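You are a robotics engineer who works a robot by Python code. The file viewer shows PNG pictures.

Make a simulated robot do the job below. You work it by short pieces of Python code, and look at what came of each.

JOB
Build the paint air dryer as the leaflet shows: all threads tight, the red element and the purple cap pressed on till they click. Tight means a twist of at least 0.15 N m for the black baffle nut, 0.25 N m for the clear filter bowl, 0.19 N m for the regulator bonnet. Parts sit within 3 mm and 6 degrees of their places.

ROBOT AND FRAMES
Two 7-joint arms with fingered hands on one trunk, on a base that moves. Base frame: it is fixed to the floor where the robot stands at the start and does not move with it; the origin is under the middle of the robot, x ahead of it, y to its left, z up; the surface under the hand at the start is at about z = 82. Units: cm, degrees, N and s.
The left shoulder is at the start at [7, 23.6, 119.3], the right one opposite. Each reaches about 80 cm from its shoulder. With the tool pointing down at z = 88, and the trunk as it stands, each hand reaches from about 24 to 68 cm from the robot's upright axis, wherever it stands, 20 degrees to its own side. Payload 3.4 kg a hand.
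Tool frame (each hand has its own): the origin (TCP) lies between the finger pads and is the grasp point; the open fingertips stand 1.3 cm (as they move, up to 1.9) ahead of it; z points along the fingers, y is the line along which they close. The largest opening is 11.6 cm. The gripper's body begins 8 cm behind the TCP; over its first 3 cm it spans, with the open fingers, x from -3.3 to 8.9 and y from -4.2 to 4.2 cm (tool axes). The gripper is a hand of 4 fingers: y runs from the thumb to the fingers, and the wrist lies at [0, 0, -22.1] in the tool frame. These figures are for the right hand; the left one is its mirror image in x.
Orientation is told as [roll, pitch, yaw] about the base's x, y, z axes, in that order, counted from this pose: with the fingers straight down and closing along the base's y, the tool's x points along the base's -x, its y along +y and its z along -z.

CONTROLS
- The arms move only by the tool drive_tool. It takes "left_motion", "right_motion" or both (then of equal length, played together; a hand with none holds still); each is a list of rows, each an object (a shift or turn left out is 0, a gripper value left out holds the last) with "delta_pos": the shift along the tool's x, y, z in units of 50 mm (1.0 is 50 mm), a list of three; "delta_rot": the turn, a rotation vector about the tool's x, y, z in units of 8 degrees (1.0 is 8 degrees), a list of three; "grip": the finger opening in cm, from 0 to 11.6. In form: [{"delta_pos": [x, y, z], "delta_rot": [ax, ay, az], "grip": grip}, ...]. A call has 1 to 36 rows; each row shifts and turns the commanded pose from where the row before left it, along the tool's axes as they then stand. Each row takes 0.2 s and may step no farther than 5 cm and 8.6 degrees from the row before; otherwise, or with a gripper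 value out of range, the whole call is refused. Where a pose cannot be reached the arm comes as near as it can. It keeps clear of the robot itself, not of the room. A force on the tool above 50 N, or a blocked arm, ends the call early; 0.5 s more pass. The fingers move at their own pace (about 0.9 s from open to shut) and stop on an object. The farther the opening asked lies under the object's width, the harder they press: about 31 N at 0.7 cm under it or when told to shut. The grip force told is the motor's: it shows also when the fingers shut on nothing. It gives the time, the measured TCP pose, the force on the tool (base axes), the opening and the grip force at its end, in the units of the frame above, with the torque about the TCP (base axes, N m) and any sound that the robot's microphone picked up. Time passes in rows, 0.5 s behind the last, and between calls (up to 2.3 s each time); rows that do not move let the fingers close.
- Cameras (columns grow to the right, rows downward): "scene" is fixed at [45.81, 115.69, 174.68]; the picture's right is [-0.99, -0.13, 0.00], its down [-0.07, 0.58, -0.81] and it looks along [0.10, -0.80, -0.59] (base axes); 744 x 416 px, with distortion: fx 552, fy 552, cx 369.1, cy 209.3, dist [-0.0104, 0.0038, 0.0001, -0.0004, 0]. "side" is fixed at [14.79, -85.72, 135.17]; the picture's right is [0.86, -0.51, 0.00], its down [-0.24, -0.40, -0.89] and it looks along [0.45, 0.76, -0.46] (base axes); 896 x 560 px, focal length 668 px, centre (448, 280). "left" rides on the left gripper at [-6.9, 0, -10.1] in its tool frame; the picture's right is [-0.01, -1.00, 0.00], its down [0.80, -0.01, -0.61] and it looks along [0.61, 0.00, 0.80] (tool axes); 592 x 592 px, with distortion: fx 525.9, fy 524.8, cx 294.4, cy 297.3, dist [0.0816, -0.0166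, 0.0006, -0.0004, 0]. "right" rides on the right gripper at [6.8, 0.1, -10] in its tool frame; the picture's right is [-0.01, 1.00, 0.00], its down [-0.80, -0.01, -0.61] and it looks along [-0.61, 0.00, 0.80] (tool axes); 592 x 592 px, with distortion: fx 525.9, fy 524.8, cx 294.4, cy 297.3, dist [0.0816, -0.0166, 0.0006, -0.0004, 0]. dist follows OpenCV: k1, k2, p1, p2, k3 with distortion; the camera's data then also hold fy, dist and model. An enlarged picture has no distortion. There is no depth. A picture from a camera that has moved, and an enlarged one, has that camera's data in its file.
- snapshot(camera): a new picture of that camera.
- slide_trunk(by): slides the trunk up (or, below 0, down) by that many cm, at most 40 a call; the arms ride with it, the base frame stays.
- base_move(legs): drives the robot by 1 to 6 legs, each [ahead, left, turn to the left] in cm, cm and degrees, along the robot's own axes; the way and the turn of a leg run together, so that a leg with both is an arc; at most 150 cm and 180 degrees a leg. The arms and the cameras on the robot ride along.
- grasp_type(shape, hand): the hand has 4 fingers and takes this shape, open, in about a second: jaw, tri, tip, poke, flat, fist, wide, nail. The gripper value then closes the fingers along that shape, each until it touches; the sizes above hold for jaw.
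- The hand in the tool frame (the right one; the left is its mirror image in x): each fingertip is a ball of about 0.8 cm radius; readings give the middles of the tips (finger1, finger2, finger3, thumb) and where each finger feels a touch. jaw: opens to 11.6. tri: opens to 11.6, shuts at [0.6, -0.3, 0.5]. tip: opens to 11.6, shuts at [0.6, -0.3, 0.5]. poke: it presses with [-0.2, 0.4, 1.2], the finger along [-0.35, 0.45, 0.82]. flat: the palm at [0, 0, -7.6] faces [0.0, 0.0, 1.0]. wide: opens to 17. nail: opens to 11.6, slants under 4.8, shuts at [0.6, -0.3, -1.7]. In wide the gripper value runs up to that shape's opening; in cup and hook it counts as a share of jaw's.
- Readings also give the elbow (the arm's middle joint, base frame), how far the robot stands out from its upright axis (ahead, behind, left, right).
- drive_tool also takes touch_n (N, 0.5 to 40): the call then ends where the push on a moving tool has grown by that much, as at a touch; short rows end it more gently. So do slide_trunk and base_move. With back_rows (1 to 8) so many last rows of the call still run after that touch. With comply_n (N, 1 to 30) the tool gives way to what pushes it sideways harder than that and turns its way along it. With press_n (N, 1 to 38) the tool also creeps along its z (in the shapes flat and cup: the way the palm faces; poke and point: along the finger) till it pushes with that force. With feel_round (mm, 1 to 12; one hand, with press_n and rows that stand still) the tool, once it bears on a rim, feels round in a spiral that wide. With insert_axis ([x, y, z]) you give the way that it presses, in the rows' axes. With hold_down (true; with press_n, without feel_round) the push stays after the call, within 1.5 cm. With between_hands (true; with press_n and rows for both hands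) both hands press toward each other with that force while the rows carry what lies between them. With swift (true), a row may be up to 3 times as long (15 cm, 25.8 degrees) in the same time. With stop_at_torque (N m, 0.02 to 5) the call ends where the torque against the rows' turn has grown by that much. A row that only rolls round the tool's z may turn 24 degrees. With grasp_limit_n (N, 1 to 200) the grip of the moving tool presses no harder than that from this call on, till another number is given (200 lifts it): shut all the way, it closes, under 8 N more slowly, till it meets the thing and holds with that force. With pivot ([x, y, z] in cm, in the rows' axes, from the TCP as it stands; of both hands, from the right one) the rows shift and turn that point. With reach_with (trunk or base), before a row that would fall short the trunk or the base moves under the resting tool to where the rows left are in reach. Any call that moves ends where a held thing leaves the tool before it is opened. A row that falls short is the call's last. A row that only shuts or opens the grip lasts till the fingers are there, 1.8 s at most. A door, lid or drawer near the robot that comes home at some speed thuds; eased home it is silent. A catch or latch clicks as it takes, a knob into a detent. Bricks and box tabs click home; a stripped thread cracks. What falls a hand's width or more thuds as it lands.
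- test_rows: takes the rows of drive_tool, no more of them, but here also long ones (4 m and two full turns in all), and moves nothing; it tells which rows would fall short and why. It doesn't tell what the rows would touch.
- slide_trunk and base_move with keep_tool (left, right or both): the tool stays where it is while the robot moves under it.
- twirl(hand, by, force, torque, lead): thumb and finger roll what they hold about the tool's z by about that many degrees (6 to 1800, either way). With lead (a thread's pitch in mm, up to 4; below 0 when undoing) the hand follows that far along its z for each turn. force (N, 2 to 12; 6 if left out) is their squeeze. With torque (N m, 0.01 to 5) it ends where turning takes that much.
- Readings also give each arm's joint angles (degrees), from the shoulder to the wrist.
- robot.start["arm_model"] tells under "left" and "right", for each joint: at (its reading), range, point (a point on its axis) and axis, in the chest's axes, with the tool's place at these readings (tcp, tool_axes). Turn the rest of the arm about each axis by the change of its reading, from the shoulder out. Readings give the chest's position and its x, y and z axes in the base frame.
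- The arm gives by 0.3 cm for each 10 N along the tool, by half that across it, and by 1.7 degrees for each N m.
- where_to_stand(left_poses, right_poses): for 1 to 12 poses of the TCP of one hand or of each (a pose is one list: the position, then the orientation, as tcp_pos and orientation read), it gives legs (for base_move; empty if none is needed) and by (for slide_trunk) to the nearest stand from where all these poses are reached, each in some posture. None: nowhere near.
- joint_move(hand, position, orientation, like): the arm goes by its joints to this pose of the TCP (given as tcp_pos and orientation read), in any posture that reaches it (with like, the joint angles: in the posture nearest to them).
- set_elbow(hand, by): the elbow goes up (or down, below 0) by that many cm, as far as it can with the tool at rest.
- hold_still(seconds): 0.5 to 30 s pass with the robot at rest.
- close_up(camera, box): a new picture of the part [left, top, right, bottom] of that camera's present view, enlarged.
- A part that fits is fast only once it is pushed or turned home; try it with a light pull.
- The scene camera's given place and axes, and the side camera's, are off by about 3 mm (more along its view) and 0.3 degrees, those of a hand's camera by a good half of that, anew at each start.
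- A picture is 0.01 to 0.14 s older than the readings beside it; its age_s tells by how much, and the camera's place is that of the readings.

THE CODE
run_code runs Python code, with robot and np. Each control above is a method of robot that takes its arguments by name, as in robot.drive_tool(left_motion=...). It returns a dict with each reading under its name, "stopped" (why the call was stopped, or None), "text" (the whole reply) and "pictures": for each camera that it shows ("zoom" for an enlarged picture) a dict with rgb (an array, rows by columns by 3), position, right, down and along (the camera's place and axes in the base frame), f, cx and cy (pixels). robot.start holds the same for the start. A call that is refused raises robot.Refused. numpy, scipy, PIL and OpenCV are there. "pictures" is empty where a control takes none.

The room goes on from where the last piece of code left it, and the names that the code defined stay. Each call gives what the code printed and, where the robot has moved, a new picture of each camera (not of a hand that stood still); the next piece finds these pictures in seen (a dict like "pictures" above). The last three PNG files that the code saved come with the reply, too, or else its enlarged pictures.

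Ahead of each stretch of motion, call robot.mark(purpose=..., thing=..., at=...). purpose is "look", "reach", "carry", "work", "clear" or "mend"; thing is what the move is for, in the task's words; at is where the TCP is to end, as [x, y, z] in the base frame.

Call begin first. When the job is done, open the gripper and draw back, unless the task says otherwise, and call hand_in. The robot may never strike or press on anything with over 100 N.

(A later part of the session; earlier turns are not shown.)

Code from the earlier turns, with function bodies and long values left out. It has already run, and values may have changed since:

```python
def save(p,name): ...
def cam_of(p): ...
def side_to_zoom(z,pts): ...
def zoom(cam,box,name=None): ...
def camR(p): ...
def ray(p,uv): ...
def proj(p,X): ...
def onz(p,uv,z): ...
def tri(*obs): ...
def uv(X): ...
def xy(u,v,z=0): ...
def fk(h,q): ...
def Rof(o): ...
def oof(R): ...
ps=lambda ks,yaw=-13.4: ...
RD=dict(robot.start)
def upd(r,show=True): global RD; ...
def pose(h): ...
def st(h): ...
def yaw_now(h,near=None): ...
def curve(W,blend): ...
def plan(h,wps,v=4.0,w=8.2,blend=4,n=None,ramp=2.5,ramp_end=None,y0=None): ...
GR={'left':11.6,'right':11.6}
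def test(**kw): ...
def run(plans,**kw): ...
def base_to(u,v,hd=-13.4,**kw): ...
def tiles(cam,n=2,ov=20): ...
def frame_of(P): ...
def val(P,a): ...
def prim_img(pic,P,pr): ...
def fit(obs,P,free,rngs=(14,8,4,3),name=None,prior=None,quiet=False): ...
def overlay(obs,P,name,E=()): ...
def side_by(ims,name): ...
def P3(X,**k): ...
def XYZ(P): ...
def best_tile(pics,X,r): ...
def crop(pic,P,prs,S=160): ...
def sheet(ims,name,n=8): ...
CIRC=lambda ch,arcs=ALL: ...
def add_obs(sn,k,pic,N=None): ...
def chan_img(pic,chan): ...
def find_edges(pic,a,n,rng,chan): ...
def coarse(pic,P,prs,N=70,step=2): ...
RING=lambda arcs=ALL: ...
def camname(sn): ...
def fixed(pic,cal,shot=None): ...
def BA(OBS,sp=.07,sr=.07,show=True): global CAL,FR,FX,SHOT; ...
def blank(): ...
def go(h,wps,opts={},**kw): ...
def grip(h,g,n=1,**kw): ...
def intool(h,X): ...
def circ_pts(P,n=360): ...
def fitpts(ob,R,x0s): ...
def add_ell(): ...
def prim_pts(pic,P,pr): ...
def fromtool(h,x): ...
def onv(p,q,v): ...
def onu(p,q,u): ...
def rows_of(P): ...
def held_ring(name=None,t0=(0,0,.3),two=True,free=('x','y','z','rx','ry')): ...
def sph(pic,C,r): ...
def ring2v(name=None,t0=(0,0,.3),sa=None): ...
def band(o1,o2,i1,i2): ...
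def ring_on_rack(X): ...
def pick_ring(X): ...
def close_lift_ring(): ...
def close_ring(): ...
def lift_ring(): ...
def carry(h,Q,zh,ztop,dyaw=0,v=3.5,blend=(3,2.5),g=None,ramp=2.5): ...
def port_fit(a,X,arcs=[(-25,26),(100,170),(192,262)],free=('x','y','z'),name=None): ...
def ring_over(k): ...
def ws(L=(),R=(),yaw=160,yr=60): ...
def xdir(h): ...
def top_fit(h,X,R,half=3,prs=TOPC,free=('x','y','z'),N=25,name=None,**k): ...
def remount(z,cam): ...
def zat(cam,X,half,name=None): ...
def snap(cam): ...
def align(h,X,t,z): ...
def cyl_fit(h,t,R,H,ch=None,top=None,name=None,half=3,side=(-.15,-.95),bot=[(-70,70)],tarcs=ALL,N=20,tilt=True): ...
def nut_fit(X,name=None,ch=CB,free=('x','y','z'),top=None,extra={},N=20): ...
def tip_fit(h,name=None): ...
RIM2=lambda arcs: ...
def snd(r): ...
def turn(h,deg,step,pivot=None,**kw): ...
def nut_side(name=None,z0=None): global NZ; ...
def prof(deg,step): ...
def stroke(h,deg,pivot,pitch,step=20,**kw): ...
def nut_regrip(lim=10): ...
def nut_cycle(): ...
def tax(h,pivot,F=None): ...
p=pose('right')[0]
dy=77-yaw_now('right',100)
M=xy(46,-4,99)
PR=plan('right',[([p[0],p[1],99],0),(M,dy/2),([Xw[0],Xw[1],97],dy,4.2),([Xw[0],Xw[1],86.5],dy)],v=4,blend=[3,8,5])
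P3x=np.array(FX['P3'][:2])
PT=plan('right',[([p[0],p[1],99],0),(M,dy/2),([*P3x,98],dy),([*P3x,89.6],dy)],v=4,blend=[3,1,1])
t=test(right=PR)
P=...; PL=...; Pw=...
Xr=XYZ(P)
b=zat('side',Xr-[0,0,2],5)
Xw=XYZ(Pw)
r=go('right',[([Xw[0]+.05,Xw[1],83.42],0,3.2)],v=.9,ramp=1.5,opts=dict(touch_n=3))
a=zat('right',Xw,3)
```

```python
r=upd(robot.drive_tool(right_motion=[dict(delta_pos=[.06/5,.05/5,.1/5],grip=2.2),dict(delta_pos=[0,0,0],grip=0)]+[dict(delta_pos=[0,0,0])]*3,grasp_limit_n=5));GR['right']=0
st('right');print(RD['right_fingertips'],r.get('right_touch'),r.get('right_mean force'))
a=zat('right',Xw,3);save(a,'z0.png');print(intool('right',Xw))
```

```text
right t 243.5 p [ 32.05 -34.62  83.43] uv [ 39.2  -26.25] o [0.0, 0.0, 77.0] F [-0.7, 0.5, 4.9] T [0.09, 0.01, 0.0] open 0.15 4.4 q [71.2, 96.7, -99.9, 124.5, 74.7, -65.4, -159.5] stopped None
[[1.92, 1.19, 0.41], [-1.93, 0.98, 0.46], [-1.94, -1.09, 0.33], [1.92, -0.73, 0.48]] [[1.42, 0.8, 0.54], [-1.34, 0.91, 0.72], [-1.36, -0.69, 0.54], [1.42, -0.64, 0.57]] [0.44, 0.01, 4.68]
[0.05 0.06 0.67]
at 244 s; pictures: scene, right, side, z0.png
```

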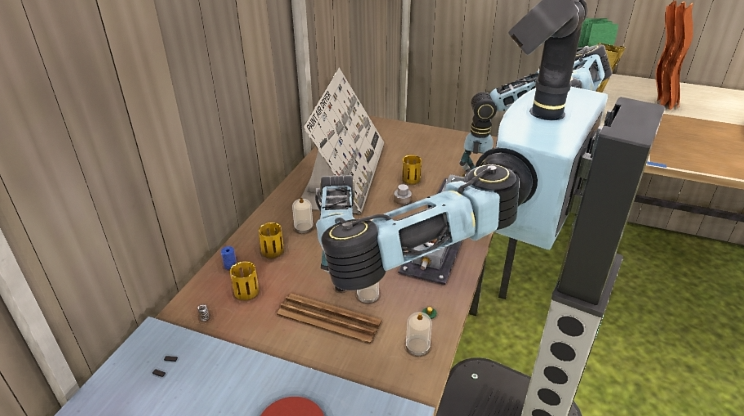

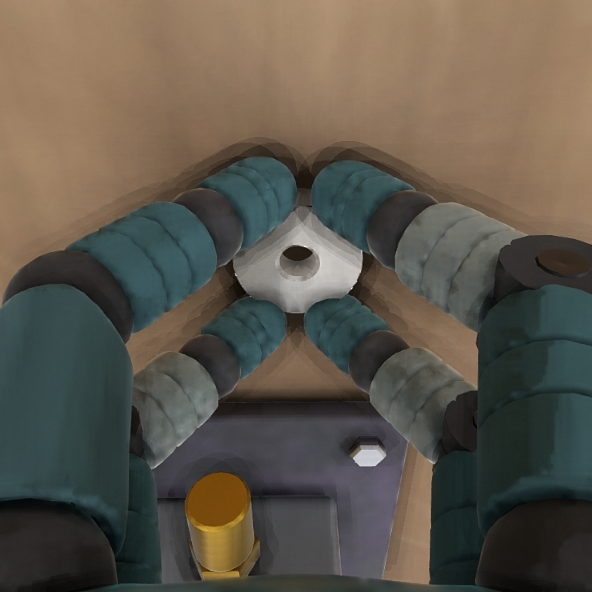

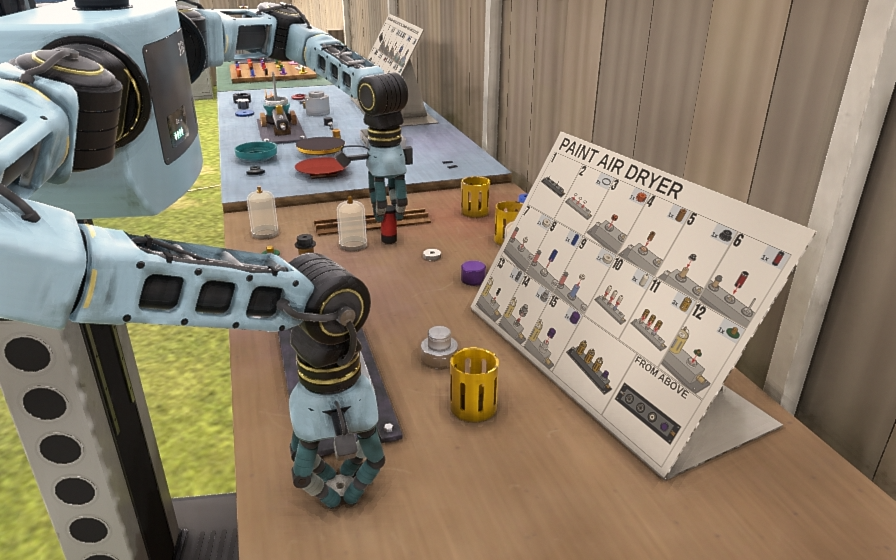

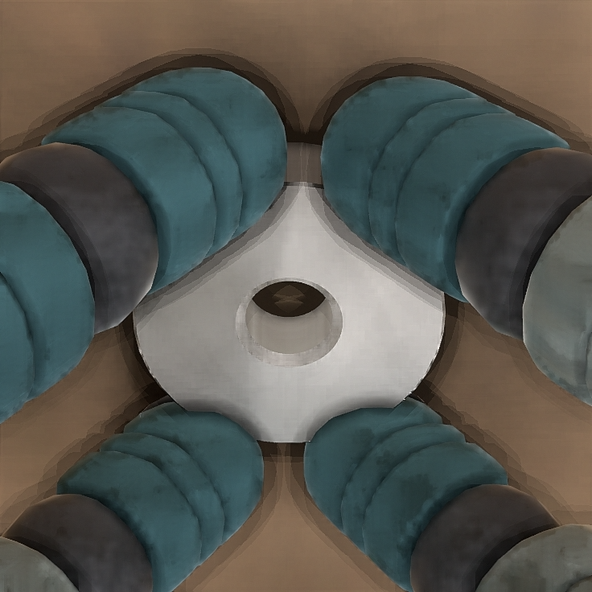

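```python
P2=np.r_[FX['P2'][:2],88.3]
pl=pose('left')[0];pr=pose('right')[0];W=xy(50,-15,98)
robot.mark(purpose='carry',thing='red element',at=[P2[0],P2[1],95.6])
PL=plan('left',[([pl[0],pl[1],99.5],0),([P2[0],P2[1],99.5],0),([P2[0],P2[1],95.6],0)],v=3.5,blend=[4,2.5],ramp=4,ramp_end=3)
PR=plan('right',[([pr[0],pr[1],96],0),(W,0)],blend=6,n=len(PL)-1,ramp=6)
t=test(left=PL,right=PR);print(t)
if t.startswith('every'):
    r=run({'left':PL,'right':PR});snd(r);print(r.get('left_touch'),r.get('right_touch'))
    a=zat('left',P2+[0,0,3],4.5);b=zat('side',P2+[0,0,3.5],6);side_by([a['rgb'],b['rgb']],'z0.png')
```

```text
every row is in reach
left fingertips at the last pose, as now bent (base frame): [[40.0, -2.6, 95.3], [43.7, -3.7, 95.2], [44.1, -1.9, 95.2], [40.3, -1.5, 95.3]]
right fingertips at the last pose, as now bent (base frame): [[43.6, -27.8, 97.5], [44.5, -24.1, 97.4], [46.5, -24.6, 97.5], [45.3, -28.2, 97.4]]
left t 247.9 p [42.09 -2.32 95.52] uv [41.48  7.5 ] o [-0.3, -0.1, 166.1] F [-0.6, -0.1, -1.2] T [0.0, -0.01, 0.0] open 0.05 14.7 q [93.9, 6.3, -95.8, 115.0, 91.3, -83.6, 27.9] stopped None
   err [-0.04  0.05 -0.08] rows 17
right t 247.9 p [ 45.16 -26.35  97.88] uv [ 50.04 -15.17] o [0.0, 0.0, 77.0] F [-0.1, 0.5, 0.3] T [-0.04, 0.01, -0.03] open 0.0 5.0 q [87.8, 70.5, -86.3, 122.3, 90.1, -91.7, -138.6] stopped None
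   err [-0.   -0.17 -0.12] rows 17
["left joints allow a turn about the tool's z of: [200.0, -140.0]", "right joints allow a turn about the tool's z of: [310.0, -30.0]", 'heard: thud']
[[-1.66, 0.38, 0.32], [1.57, 0.37, 0.32], [1.42, -0.43, 0.31], None] None
at 248 s; pictures: scene, right, left, side, z0.png
```

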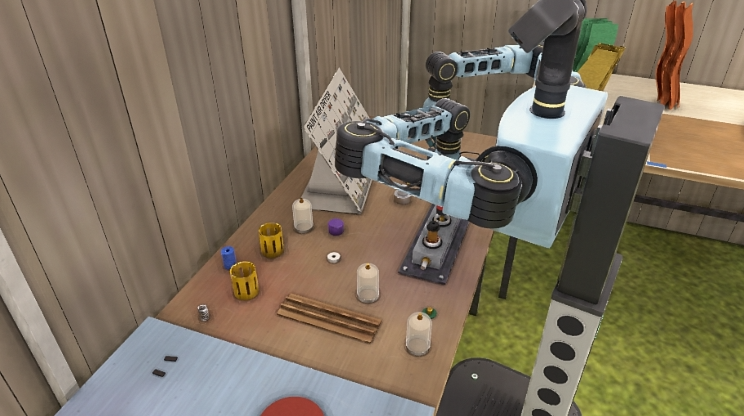

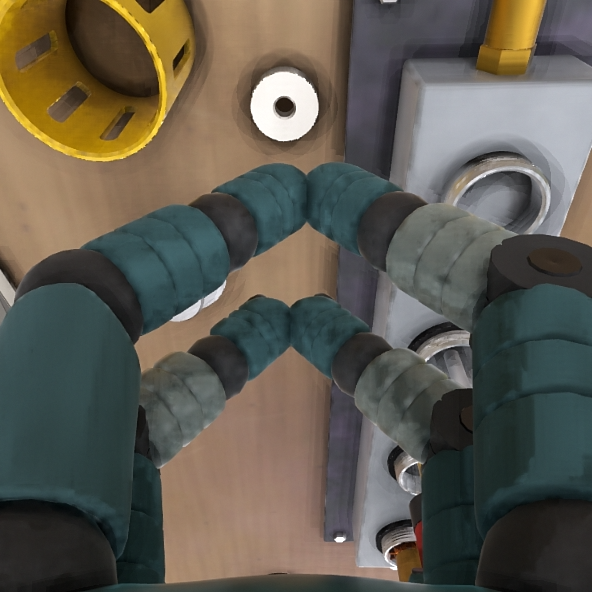

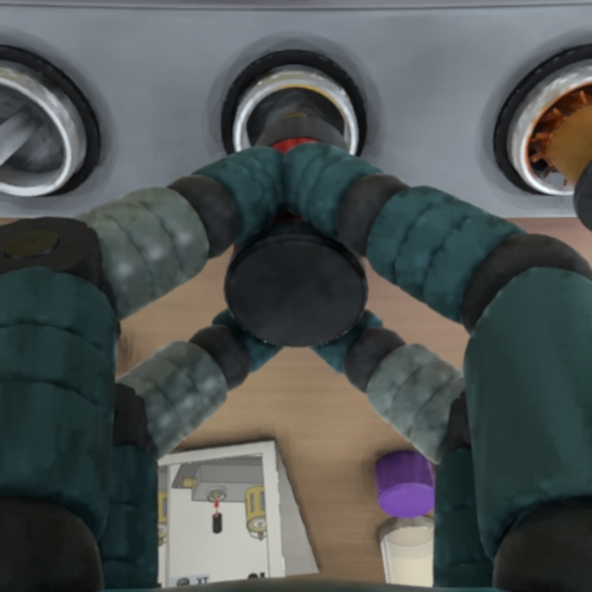

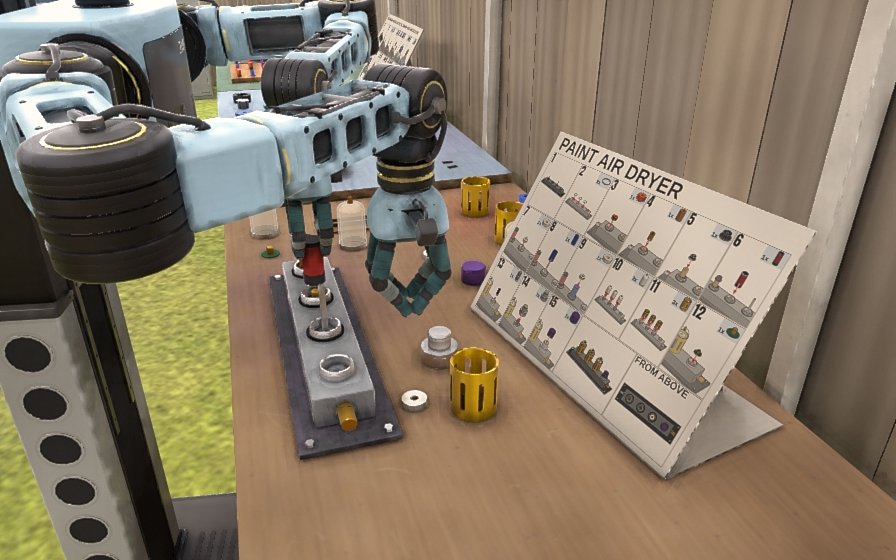

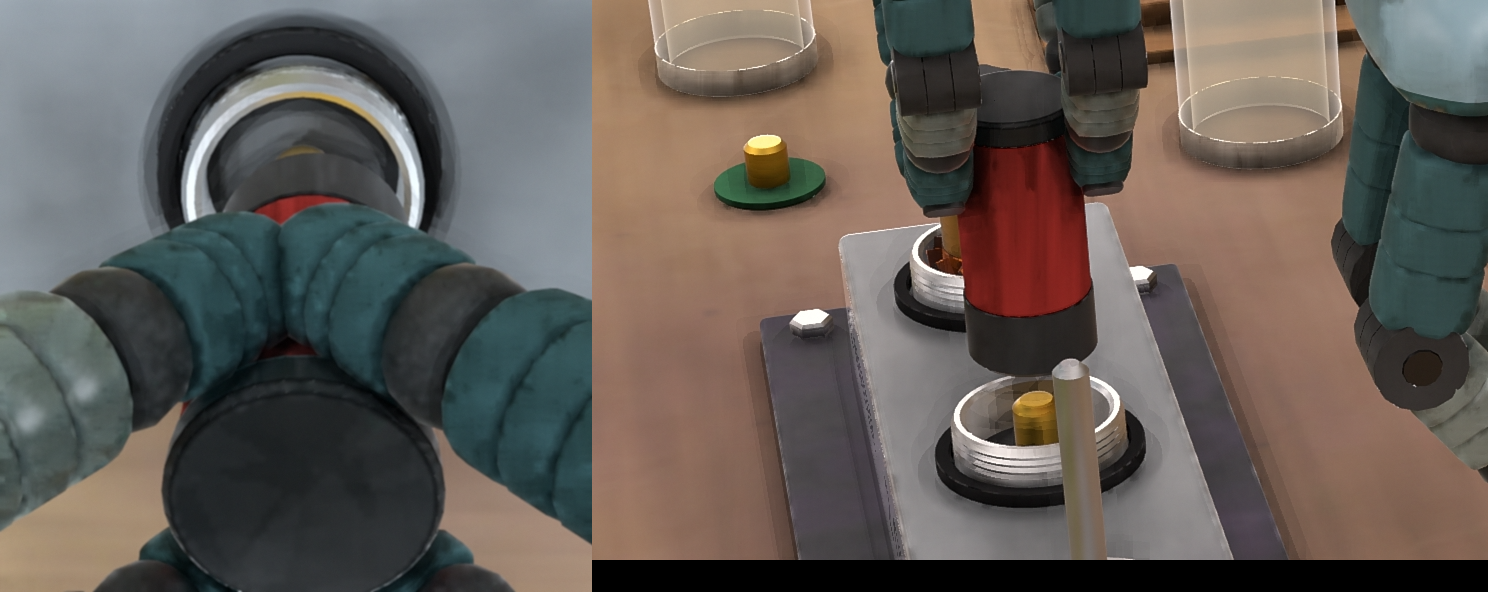

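```python
Xt=fromtool('left',[0,0,-1.0])
a=zat('left',Xt-[0,0,3],3.8);b=zat('side',Xt-[0,0,4],5.5)
H=6.66
pa=[(('circ','R',0,[(75,285)]),None),(('circ','R',lambda P:-P['H'],[(-50,50)]),None)]
pb=[(('circ','R',0,[(150,215)]),None),(('circ','R',lambda P:-P['H'],[(-85,10),(50,85)]),None),(('side','R',-5.5,-6.5,(1,-1)),None),(('side','Rb',-2.8,-5.0,(1,-1)),None)]
P=P3(Xt,R=1.526,Rb=1.47,H=H,rx=0,ry=0)
P=coarse(a,P,pa[:1],N=30);P=fit([(a,pa[:1])],P,['x','y','z'],rngs=(10,6,3))
P=fit([(a,pa)],P,['x','y','z','rx','ry'],rngs=(16,10,6,3),name='z0.png')
Xt,Rm=frame_of(P);bot=Xt-H*Rm[:,2];print('top',uv(Xt),'bot',uv(bot),intool('left',Xt),intool('left',bot))
Pp,prs=port_fit(a,P2,arcs=[(-85,85)],free=('x','y'),name='z1.png')
P2b=coarse(b,P,pb,N=14);P2b=fit([(b,pb)],P2b,['x','y','ry','rx'],rngs=(8,5,3),name='z2.png',prior=None)
Xt2,Rm2=frame_of(P2b);print('side: top',uv(Xt2),'bot',uv(Xt2-H*Rm2[:,2]))
Ps,prs=port_fit(b,P2,arcs=[(-80,10),(60,130),(200,280)],free=('x','y'))
```

```text
{'x': 42.028, 'y': -2.336, 'z': 96.683, 'R': 1.526, 'Rb': 1.47, 'H': 6.66, 'rx': 0.0, 'ry': 0.0} n 50 med 0.54 in1.5 0.74
{'x': 42.036, 'y': -2.345, 'z': 96.698, 'R': 1.526, 'Rb': 1.47, 'H': 6.66, 'rx': 1.959, 'ry': -0.189} n 75 med 0.46 in1.5 0.88
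top [41.44  7.46 96.7 ] bot [41.4   7.69 90.04] [-0.05  0.03 -1.18] [-0.07 -0.16  5.48]
{'x': 41.952, 'y': -2.282, 'z': 88.3, 'R': 2.0} n 40 med 0.11 in1.5 1.0
port [41.34  7.5  88.3 ]
{'x': 42.084, 'y': -2.955, 'z': 96.698, 'R': 1.526, 'Rb': 1.47, 'H': 6.66, 'rx': 5.778, 'ry': -1.249} n 123 med 0.32 in1.5 0.92
side: top [41.62  6.88 96.7 ] bot [41.61  7.56 90.07]
{'x': 42.119, 'y': -2.407, 'z': 88.3, 'R': 2.0} n 52 med 0.09 in1.5 0.98
port [41.53  7.42 88.3 ]
at 248 s; pictures: z0.png, z1.png, z2.png
```

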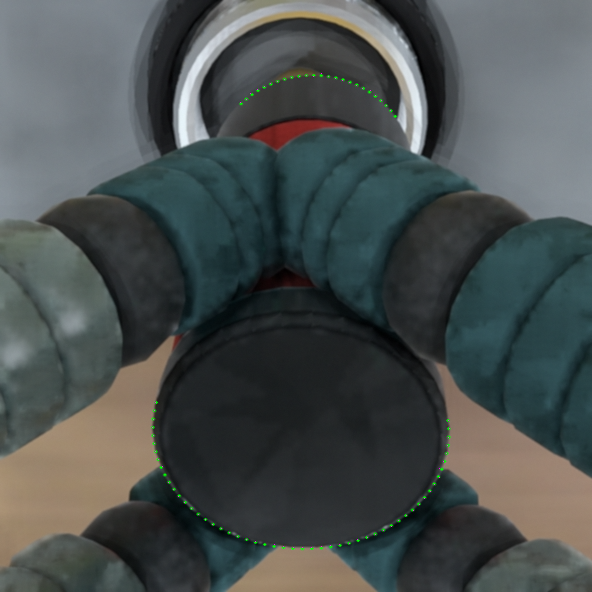

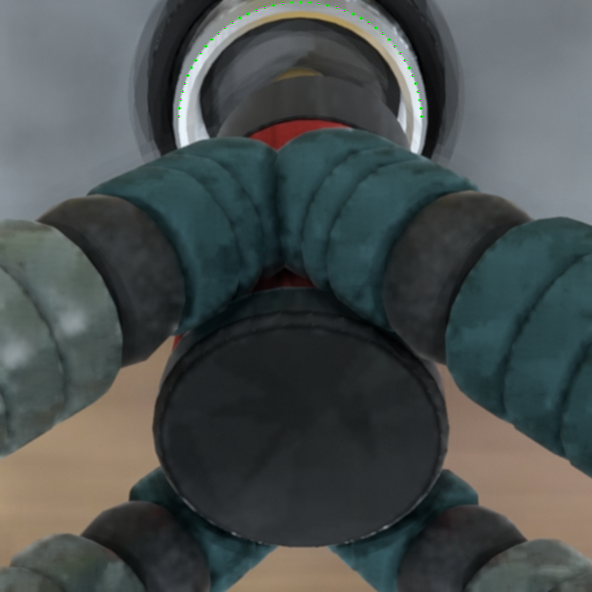

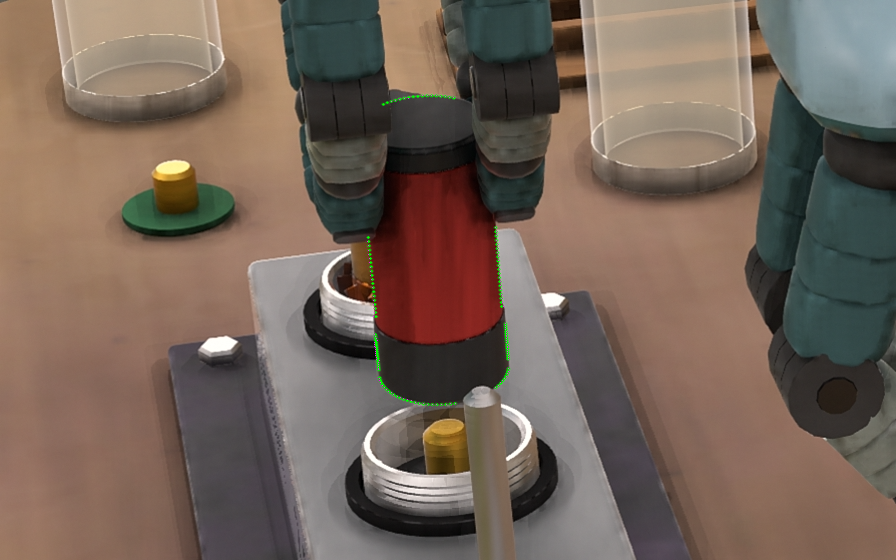

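```python
from scipy.spatial.transform import Rotation as Rot
def upright(axis):
    a_=np.array(axis)/np.linalg.norm(axis);c=np.cross(a_,[0,0,1.]);s=np.linalg.norm(c)
    return np.eye(3) if s<1e-9 else Rot.from_rotvec(c/s*np.arcsin(s)).as_matrix()
def setdown(h,bot,axis,T,zs,f=None):
    """poses that bring the held part's point bot over T (xy) at the heights zs, upright"""
    p0,R0=pose(h);t=R0.T@(np.array(bot)-p0);rv=Rot.from_matrix(upright(axis)).as_rotvec();out=[(p0,R0,GR[h])]
    f=[.6]+[1]*len(zs) if f is None else list(f)+[1]*len(zs)
    for z,k in zip(zs,f):
        R=Rot.from_rotvec(rv*k).as_matrix()@R0;B=np.r_[np.array(bot[:2])*(1-k)+np.array(T[:2])*k,z]
        out.append((B-R@t,R,GR[h]))
    return out
T=XYZ(Pp)
robot.mark(purpose='carry',thing='red element',at=[T[0],T[1],92.6])
PL=setdown('left',bot,Rm[:,2],T,[89.8,89.4,89.0,88.6,88.2,87.8,87.4,87.1])
r=run({'left':PL},touch_n=4);snd(r);print(r.get('left_touch'))
b=zat('side',P2+[0,0,3],5);a=zat('left',P2+[0,0,2.5],4.5);side_by([a['rgb'],b['rgb']],'z0.png')
```

```text
left t 249.9 p [41.94 -2.37 92.7 ] uv [41.35  7.41] o [1.8, 0.1, 166.0] F [1.2, 0.3, 2.7] T [0.03, 0.05, 0.0] open 0.06 15.1 q [91.2, 7.2, -99.2, 116.3, 85.8, -79.8, 29.0] stopped None
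   err [-0.06 -0.07  0.12] rows 8
["left joints allow a turn about the tool's z of: [200.0, -140.0]"]
[[-1.65, 0.35, 0.33], [1.5, 0.41, 0.28], [1.35, -0.52, 0.32], None]
at 250 s; pictures: scene, left, side, z0.png
```

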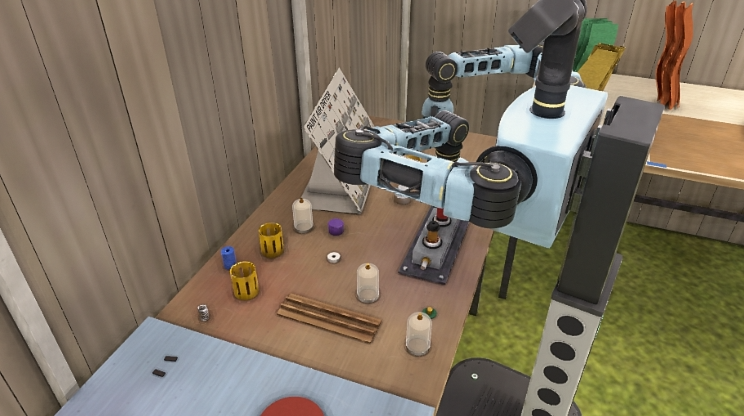

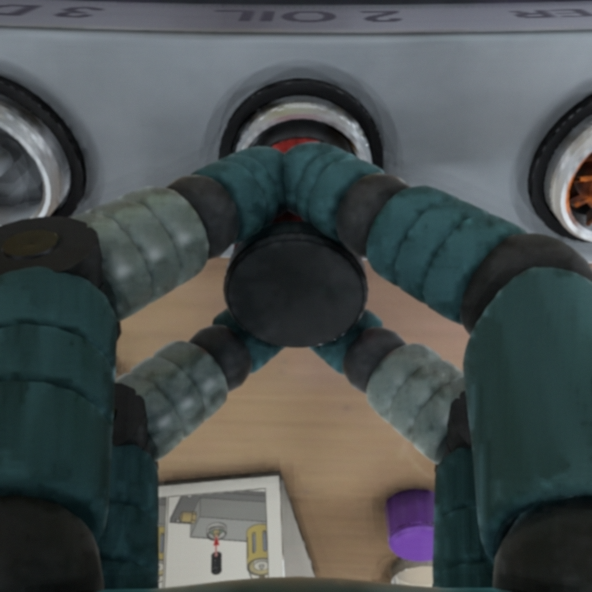

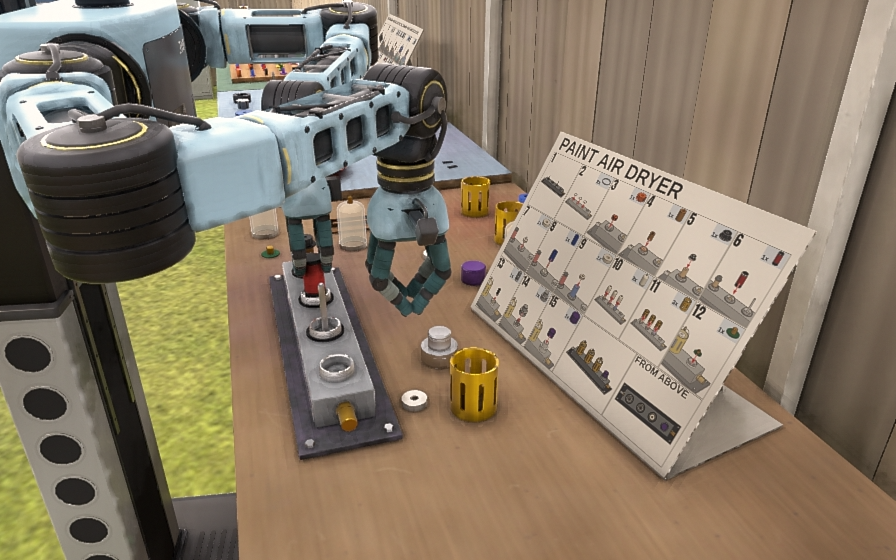

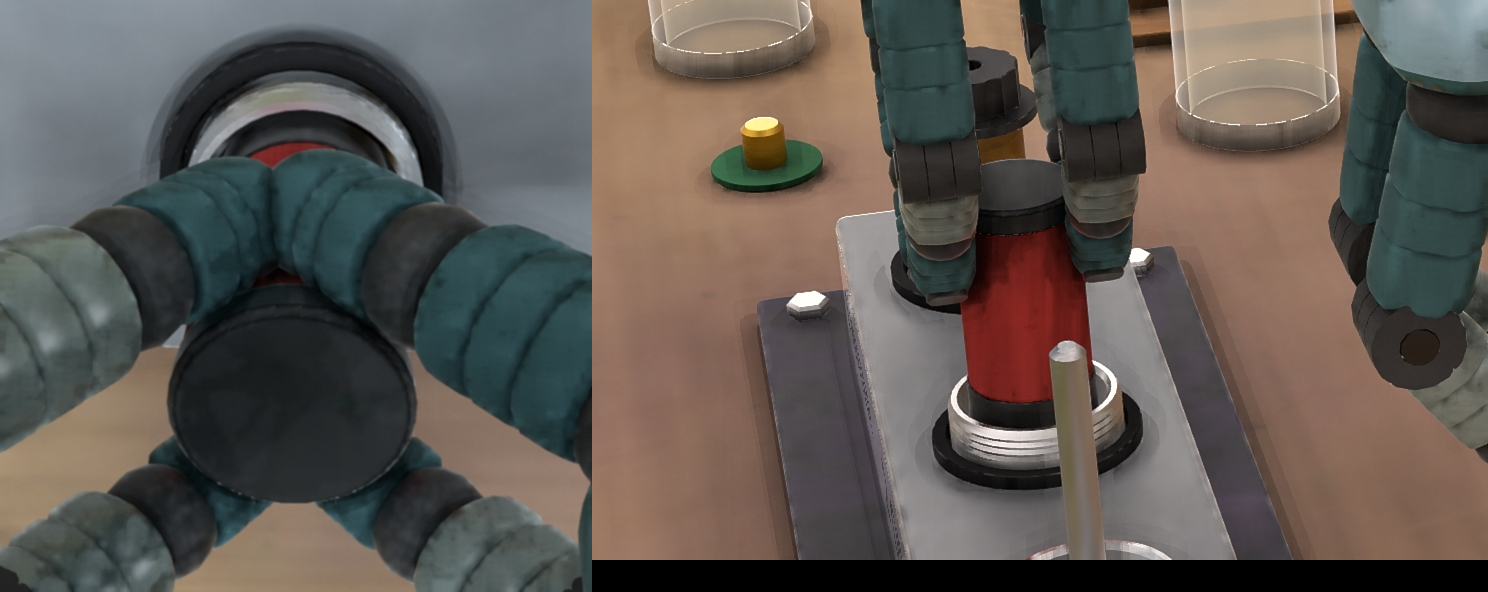

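```python
robot.mark(purpose='work',thing='red element',at=[T[0],T[1],92.3])
dz=pose('left')[1].T@np.array([0,0,-1.])
r=upd(robot.drive_tool(left_motion=[dict(delta_pos=[float(x) for x in dz*.12/5])]*6,touch_n=22,grasp_limit_n=30))
st('left');snd(r);print(r.get('left_touch'))
b=zat('side',P2+[0,0,3],5);a=zat('left',P2+[0,0,2.5],4.5);side_by([a['rgb'],b['rgb']],'z0.png')
```

```text
left t 251.4 p [42.05 -2.35 92.55] uv [41.45  7.46] o [2.0, 0.2, 166.0] F [0.7, 1.3, 16.3] T [-0.01, -0.07, -0.01] open 0.12 30.6 q [90.9, 7.2, -99.5, 116.1, 85.3, -79.5, 28.8] stopped None
["left joints allow a turn about the tool's z of: [200.0, -140.0]", 'heard: snap']
[None, [1.61, 0.12, 0.39], [1.65, -0.28, 0.31], None]
at 251 s; pictures: scene, side, z0.png
```

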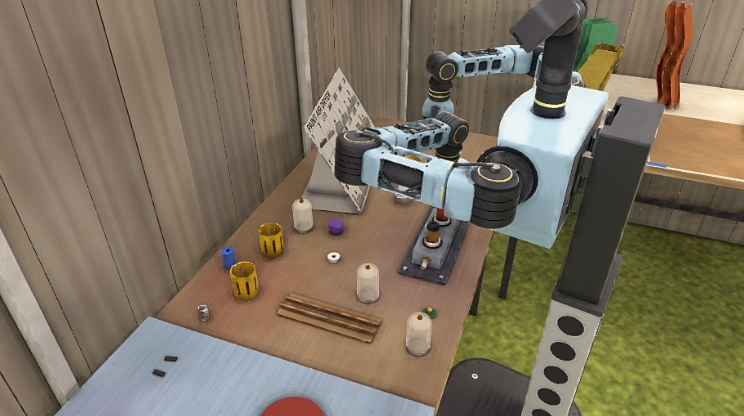

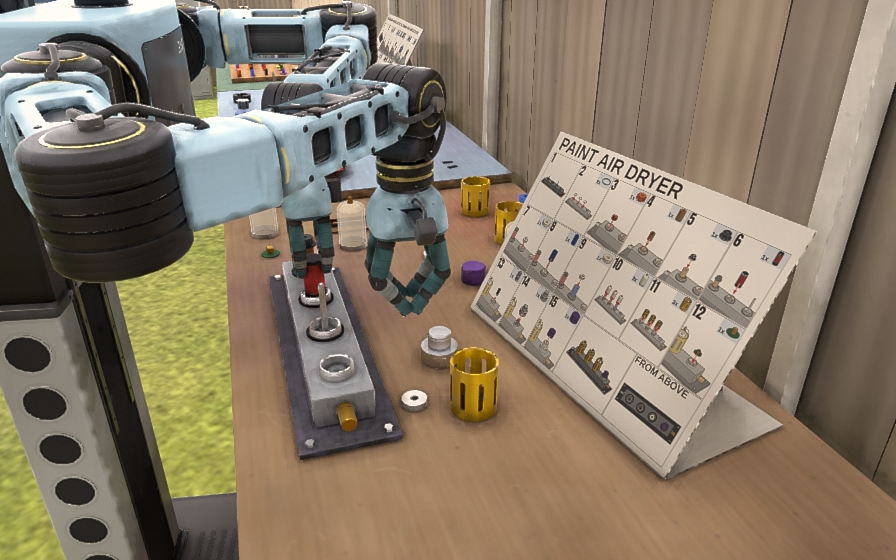

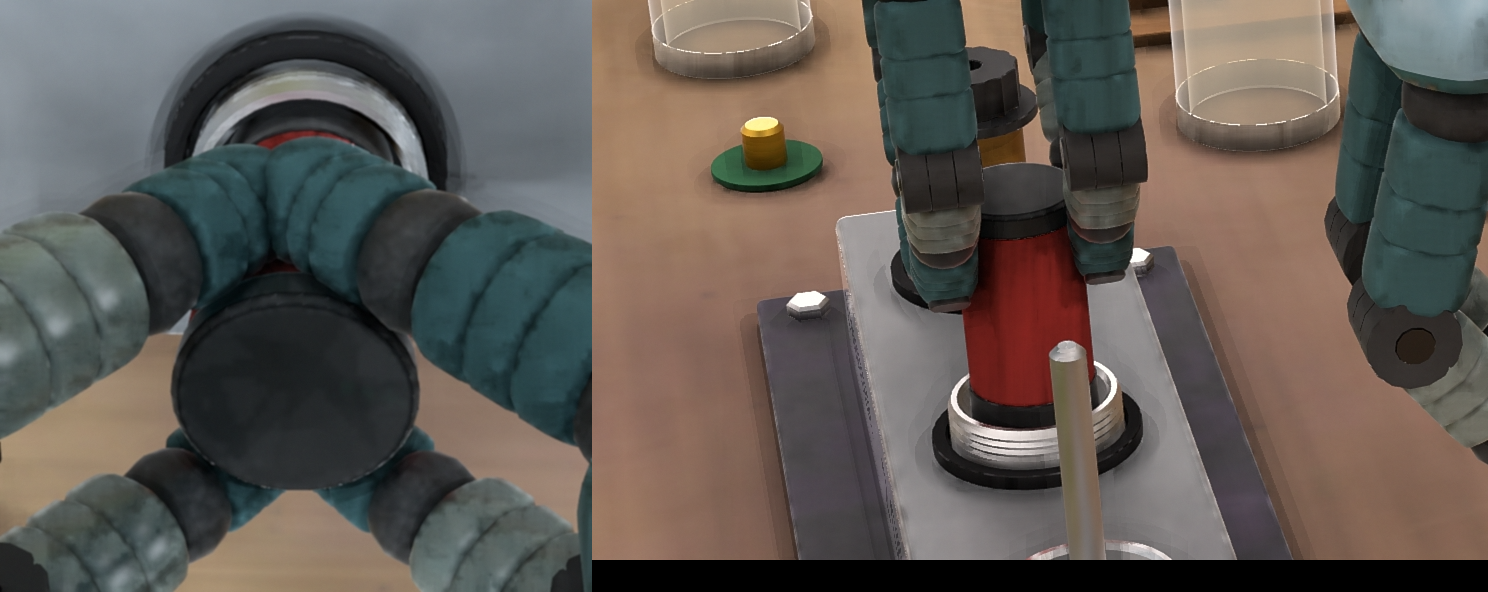

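```python
r=upd(robot.drive_tool(left_motion=[dict(delta_pos=[float(x) for x in -dz*d/5]) for d in (.3,.25,.15,.08,0,0)]))
st('left');snd(r);print(r.get('left_touch'),r.get('left_mean force'))
b2=zat('side',P2+[0,0,3],5);side_by([b['rgb'],b2['rgb']],'z0.png')
```

```text
left t 252.6 p [42.   -2.4  92.59] uv [41.41  7.4 ] o [1.8, 0.2, 166.0] F [0.4, 1.2, -1.9] T [0.02, -0.01, -0.05] open 0.12 30.0 q [90.9, 7.2, -99.3, 116.2, 85.5, -79.8, 28.9] stopped None
["left joints allow a turn about the tool's z of: [200.0, -140.0]"]
[None, [1.64, 0.21, 0.32], [1.65, -0.33, 0.28], None] [1.06, 1.07, -0.81]
at 253 s; pictures: scene, side, z0.png
```

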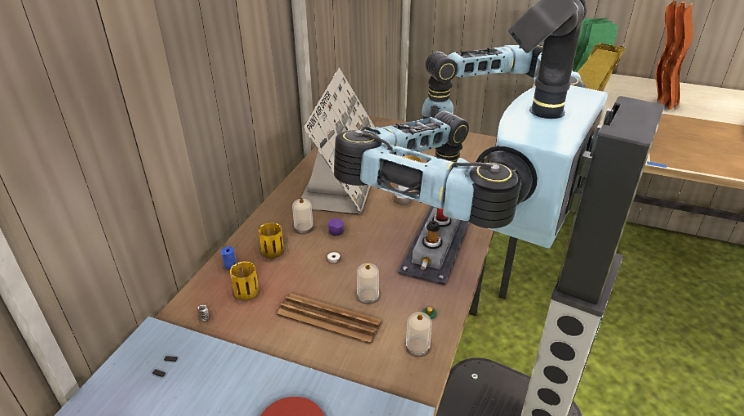

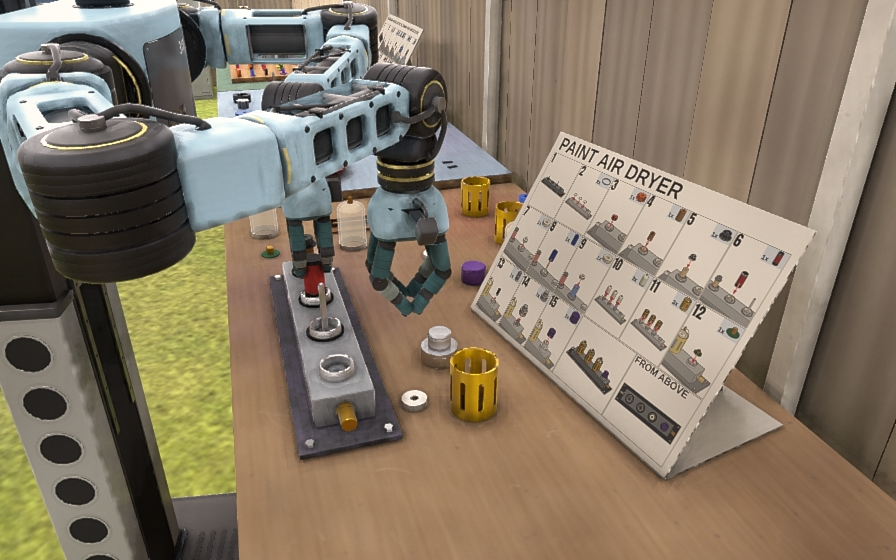

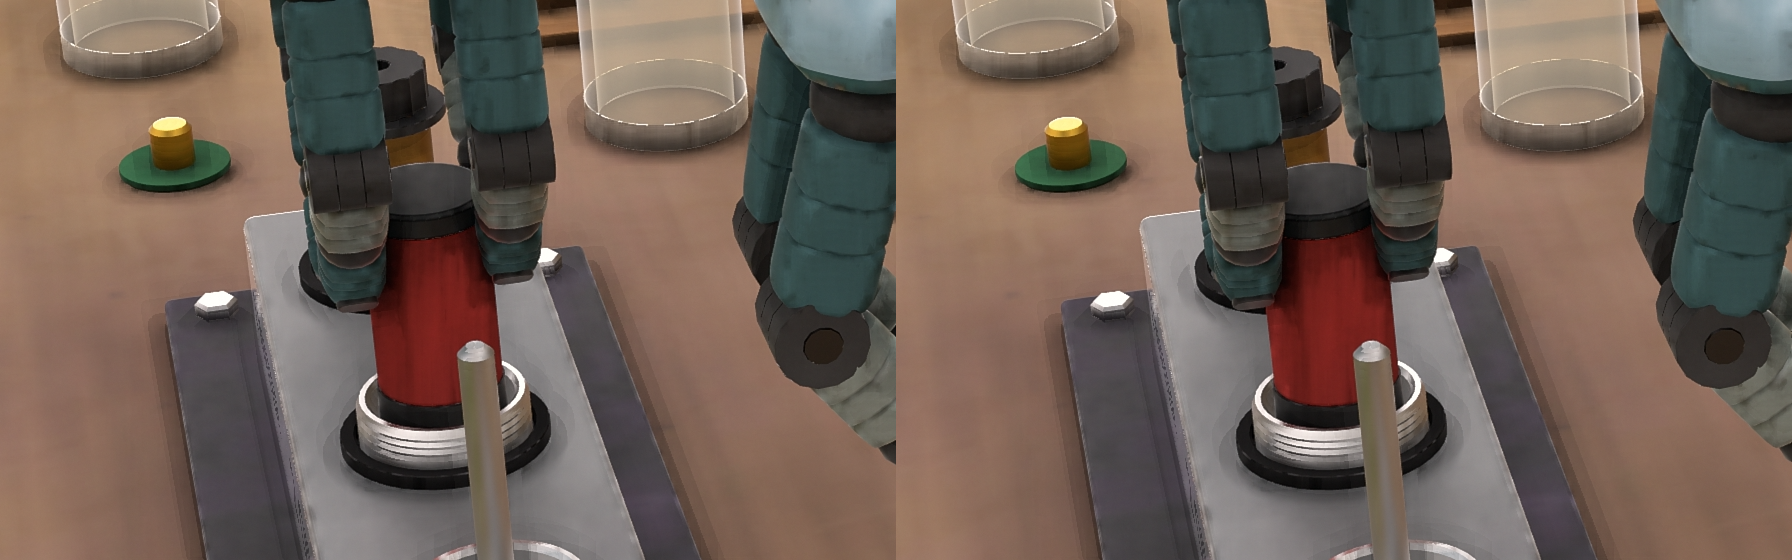

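```python
r=upd(robot.drive_tool(left_motion=[dict(delta_pos=[float(x) for x in -dz*d/5]) for d in (.11,0,0,0)]))
st('left');snd(r);print(r.get('left_touch'),r.get('left_mean force'))
b3=zat('side',P2+[0,0,3],5)
prs=[(('circ','R',0,[(160,205)]),None)]
for q in (b,b2,b3):
    P=fit([(q,prs)],P3(np.r_[P2[:2],93.75],R=1.526),['z'],rngs=(10,6,3),quiet=True);print(P['z'])
Xw=onz(seen['side'],[414,398],82.85);print(uv(Xw))
Pw=top_fit('right',Xw,1.59,name='z1.png',half=2.6,N=60)
```

```text
left t 253.5 p [41.99 -2.38 92.61] uv [41.4   7.42] o [1.8, 0.2, 166.0] F [2.2, -0.9, -8.0] T [-0.05, -0.06, 0.0] open 0.12 30.0 q [91.0, 7.3, -99.2, 116.5, 85.5, -79.8, 29.1] stopped None
["left joints allow a turn about the tool's z of: [200.0, -140.0]"]
[None, [1.58, 0.22, 0.32], [1.61, -0.3, 0.32], None] [1.04, -0.72, -6.81]
93.75640290643679
93.75768481162658
93.76024759662067
[ 50.17 -13.99  82.85]
{'x': 45.846, 'y': -25.342, 'z': 82.901, 'R': 1.59} n 86 med 0.19 in1.5 0.99
  top [ 50.47 -14.03  82.9 ] in tool [-0.94 -0.42 15.12]
at 254 s; pictures: scene, side, z1.png
```

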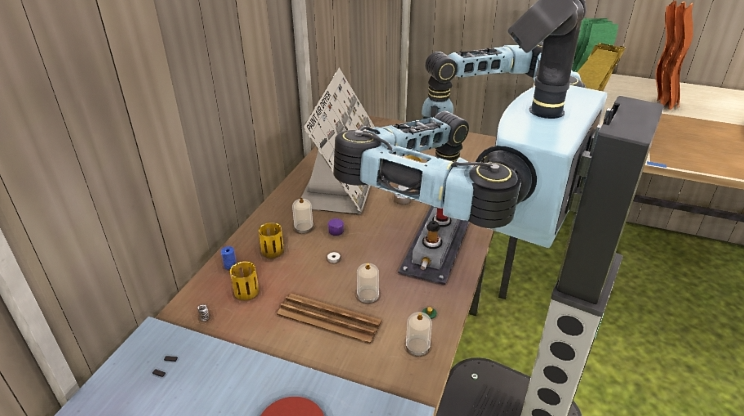

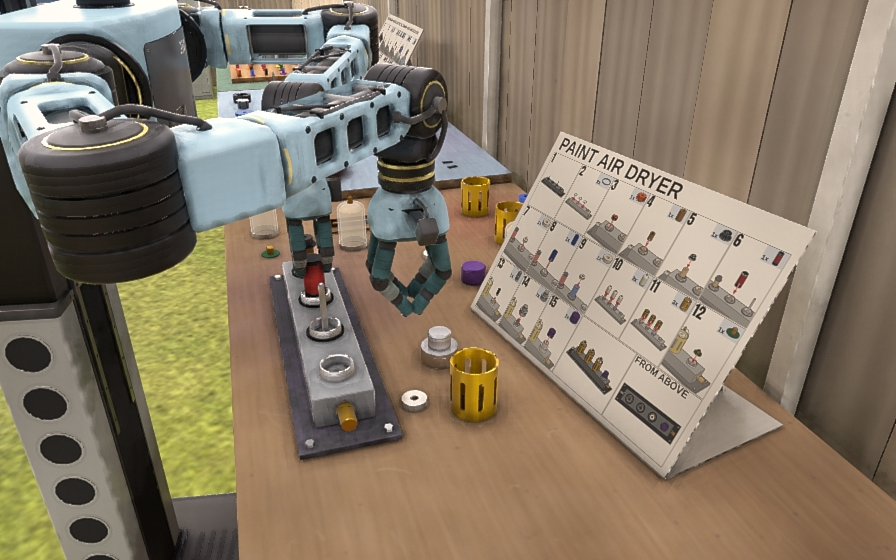

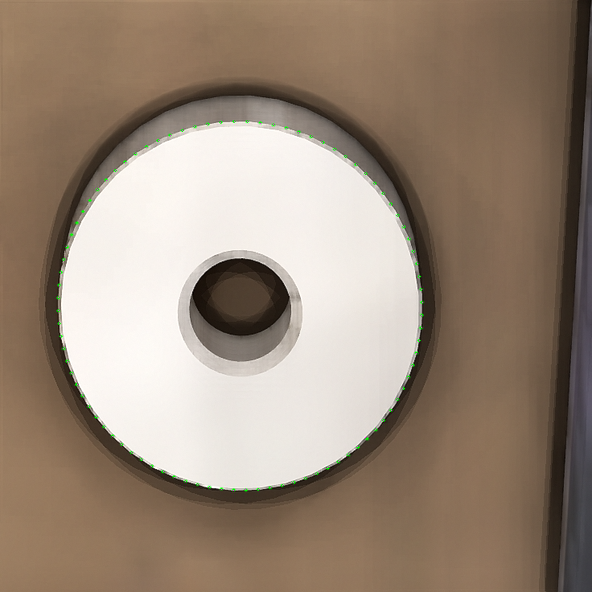

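```python
robot.mark(purpose='clear',thing='red element',at=[float(x) for x in xy(75.6,49.7,98)])
r=upd(robot.drive_tool(left_motion=[dict(delta_pos=[float(x) for x in dz*.12/5],grip=3.8)]));GR['left']=3.8
p=pose('left')[0];K=xy(75.6,49.7,98)
PL=plan('left',[([p[0],p[1],100],0),(K,11.6)],v=4.5,blend=4)
t=test(left=PL);print(t)
if t.startswith('every'):
    r=run({'left':PL});snd(r)
    robot.mark(purpose='mend',thing='white disc',at=[Pw['x'],Pw['y'],83.5])
    r=upd(robot.grasp_type(shape='nail',hand='right'));print(r['text'])
    GR['right']=RD['right_opening']
```

```text
every row is in reach
left fingertips at the last pose, as now bent (base frame): [[83.1, 28.3, 97.4], [86.9, 28.1, 97.5], [87.2, 34.0, 97.4], [83.4, 34.0, 97.4]]
left t 258.3 p [85.05 31.24 97.85] uv [75.49 50.1 ] o [0.2, -0.1, 177.8] F [-0.4, -0.3, -0.5] T [-0.01, 0.02, 0.01] open 3.94 0.1 q [93.2, 59.5, -93.2, 71.6, 91.9, -90.0, -56.7] stopped None
   err [-0.01  0.41 -0.15] rows 16
["left joints allow a turn about the tool's z of: [110.0, -230.0]"]
clock: 259.2
left_tcp_pos: [85.03, 31.2, 97.72]
left_orientation: [0.1, 0.0, 177.8]
left_force: [-1.1, -0.4, 0.3]
left_wrist_torque: [0.01, -0.01, -0.05]
left_opening: 3.94
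left_gripper_force: 0.1
left_shape: tri
left_fingertips: [[-1.91, 2.67, 0.42], [1.89, 2.67, 0.56], [1.92, -2.72, 0.55], [-1.82, -2.7, 0.45]]
left_joint angles: [93.1, 59.4, -93.2, 71.6, 91.8, -89.9, -56.7]
left_elbow: [58.76, 46.63, 119.97]
right_tcp_pos: [45.21, -26.11, 98.03]
right_orientation: [0.0, 0.0, 77.0]
right_force: [0.1, 1.0, -0.1]
right_wrist_torque: [-0.02, 0.0, 0.01]
right_opening: 11.56
right_gripper_force: 0.0
right_shape: nail
right_fingertips: [[1.88, 6.19, 0.63], [-1.9, 6.16, 0.66], [-1.85, -6.14, 0.58], [1.78, -6.31, 0.53]]
right_joint angles: [88.1, 70.5, -86.0, 122.4, 90.6, -92.2, -138.5]
right_elbow: [16.64, -37.72, 118.93]
trunk travel left (down, up): [-70.0, 24.0]
robot x, y, heading: [18.77, 14.39, -23.8]
stands out: [58.8, 26.3, 51.9, 54.9]
chest position: [19.14, 14.01, 119.12]
chest axes: [[0.9174, -0.398, -0.0026], [0.398, 0.9174, -0.0003], [0.0025, -0.0008, 1.0]]
at 259 s; pictures: scene, right, left, side
```

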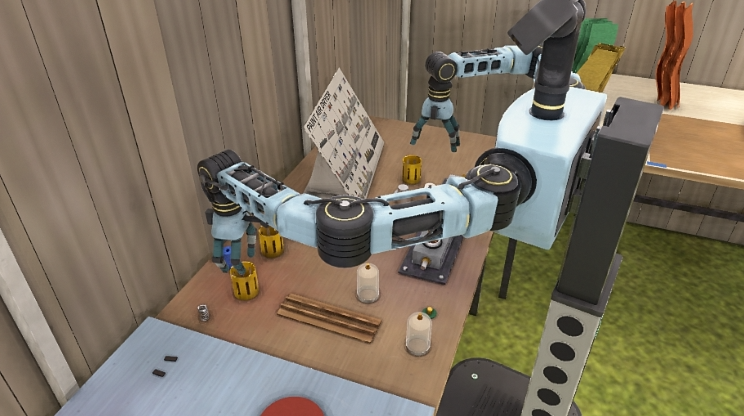

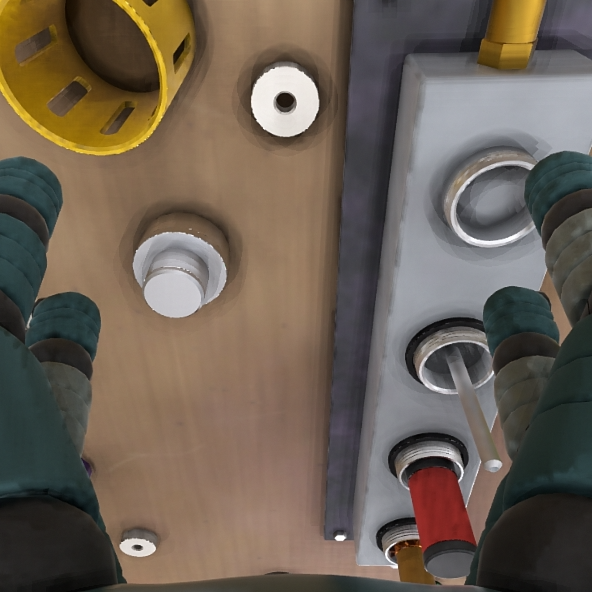

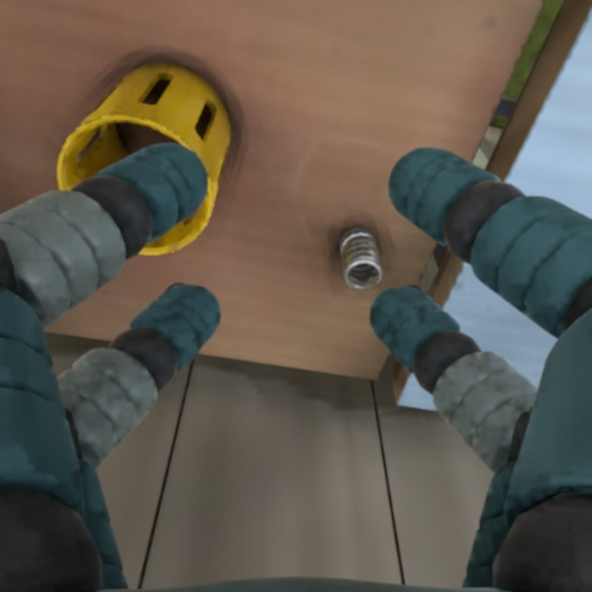

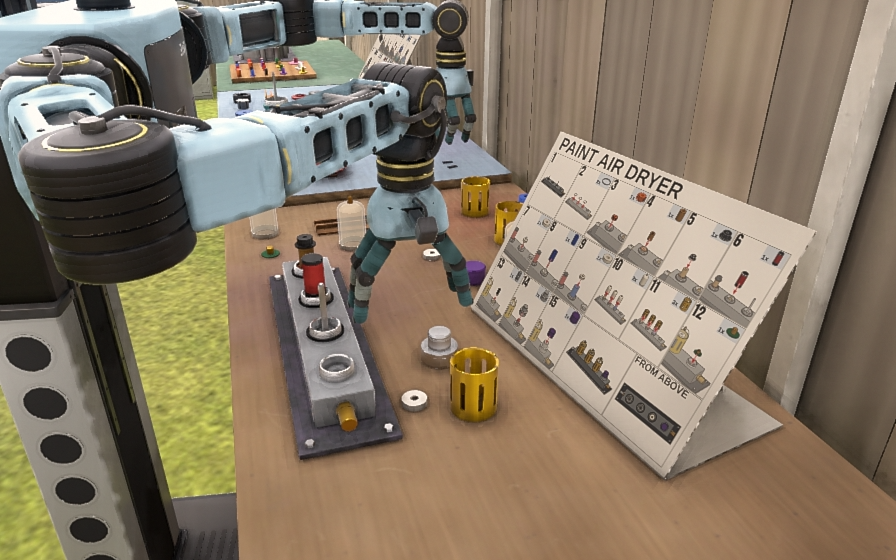

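```python
pr_=remount(seen['right'],'right');pl_=remount(seen['left'],'left')
for px in [(351,20),(345,140),(335,380)]: print('plate edge',uv(onz(pr_,px,82.1)),uv(onz(pr_,px,82.8)))
P3p=np.r_[FX['P3'][:2],88.3];P4p=np.r_[FX['P4'][:2],88.3]
a=zat('right',np.r_[P3p[:2],94.5],1.8);b=zat('side',np.r_[P3p[:2],94.5],1.8)
c=zat('left',xy(83.6,55.5,84),3.2);d=zat('right',xy(56.5,-5.5,85),3.6)
side_by([a['rgb'],b['rgb']],'z0.png');side_by([c['rgb'],d['rgb']],'z1.png')
SPR_pic=c;BON_pic=d;ROD_a=a;ROD_b=b
Pw=top_fit('right',XYZ(Pw),1.59,half=2.6,N=20)
```

```text
plate edge [ 47.54 -17.38  82.1 ] [ 47.61 -17.51  82.8 ]
plate edge [ 47.48 -12.08  82.1 ] [ 47.55 -12.34  82.8 ]
plate edge [47.23  5.31 82.1 ] [47.3   4.58 82.8 ]
{'x': 45.819, 'y': -25.448, 'z': 82.869, 'R': 1.59} n 87 med 0.11 in1.5 1.0
  top [ 50.47 -14.14  82.87] in tool [-0.78 -0.44 15.16]
at 259 s; pictures: z0.png, z1.png
```

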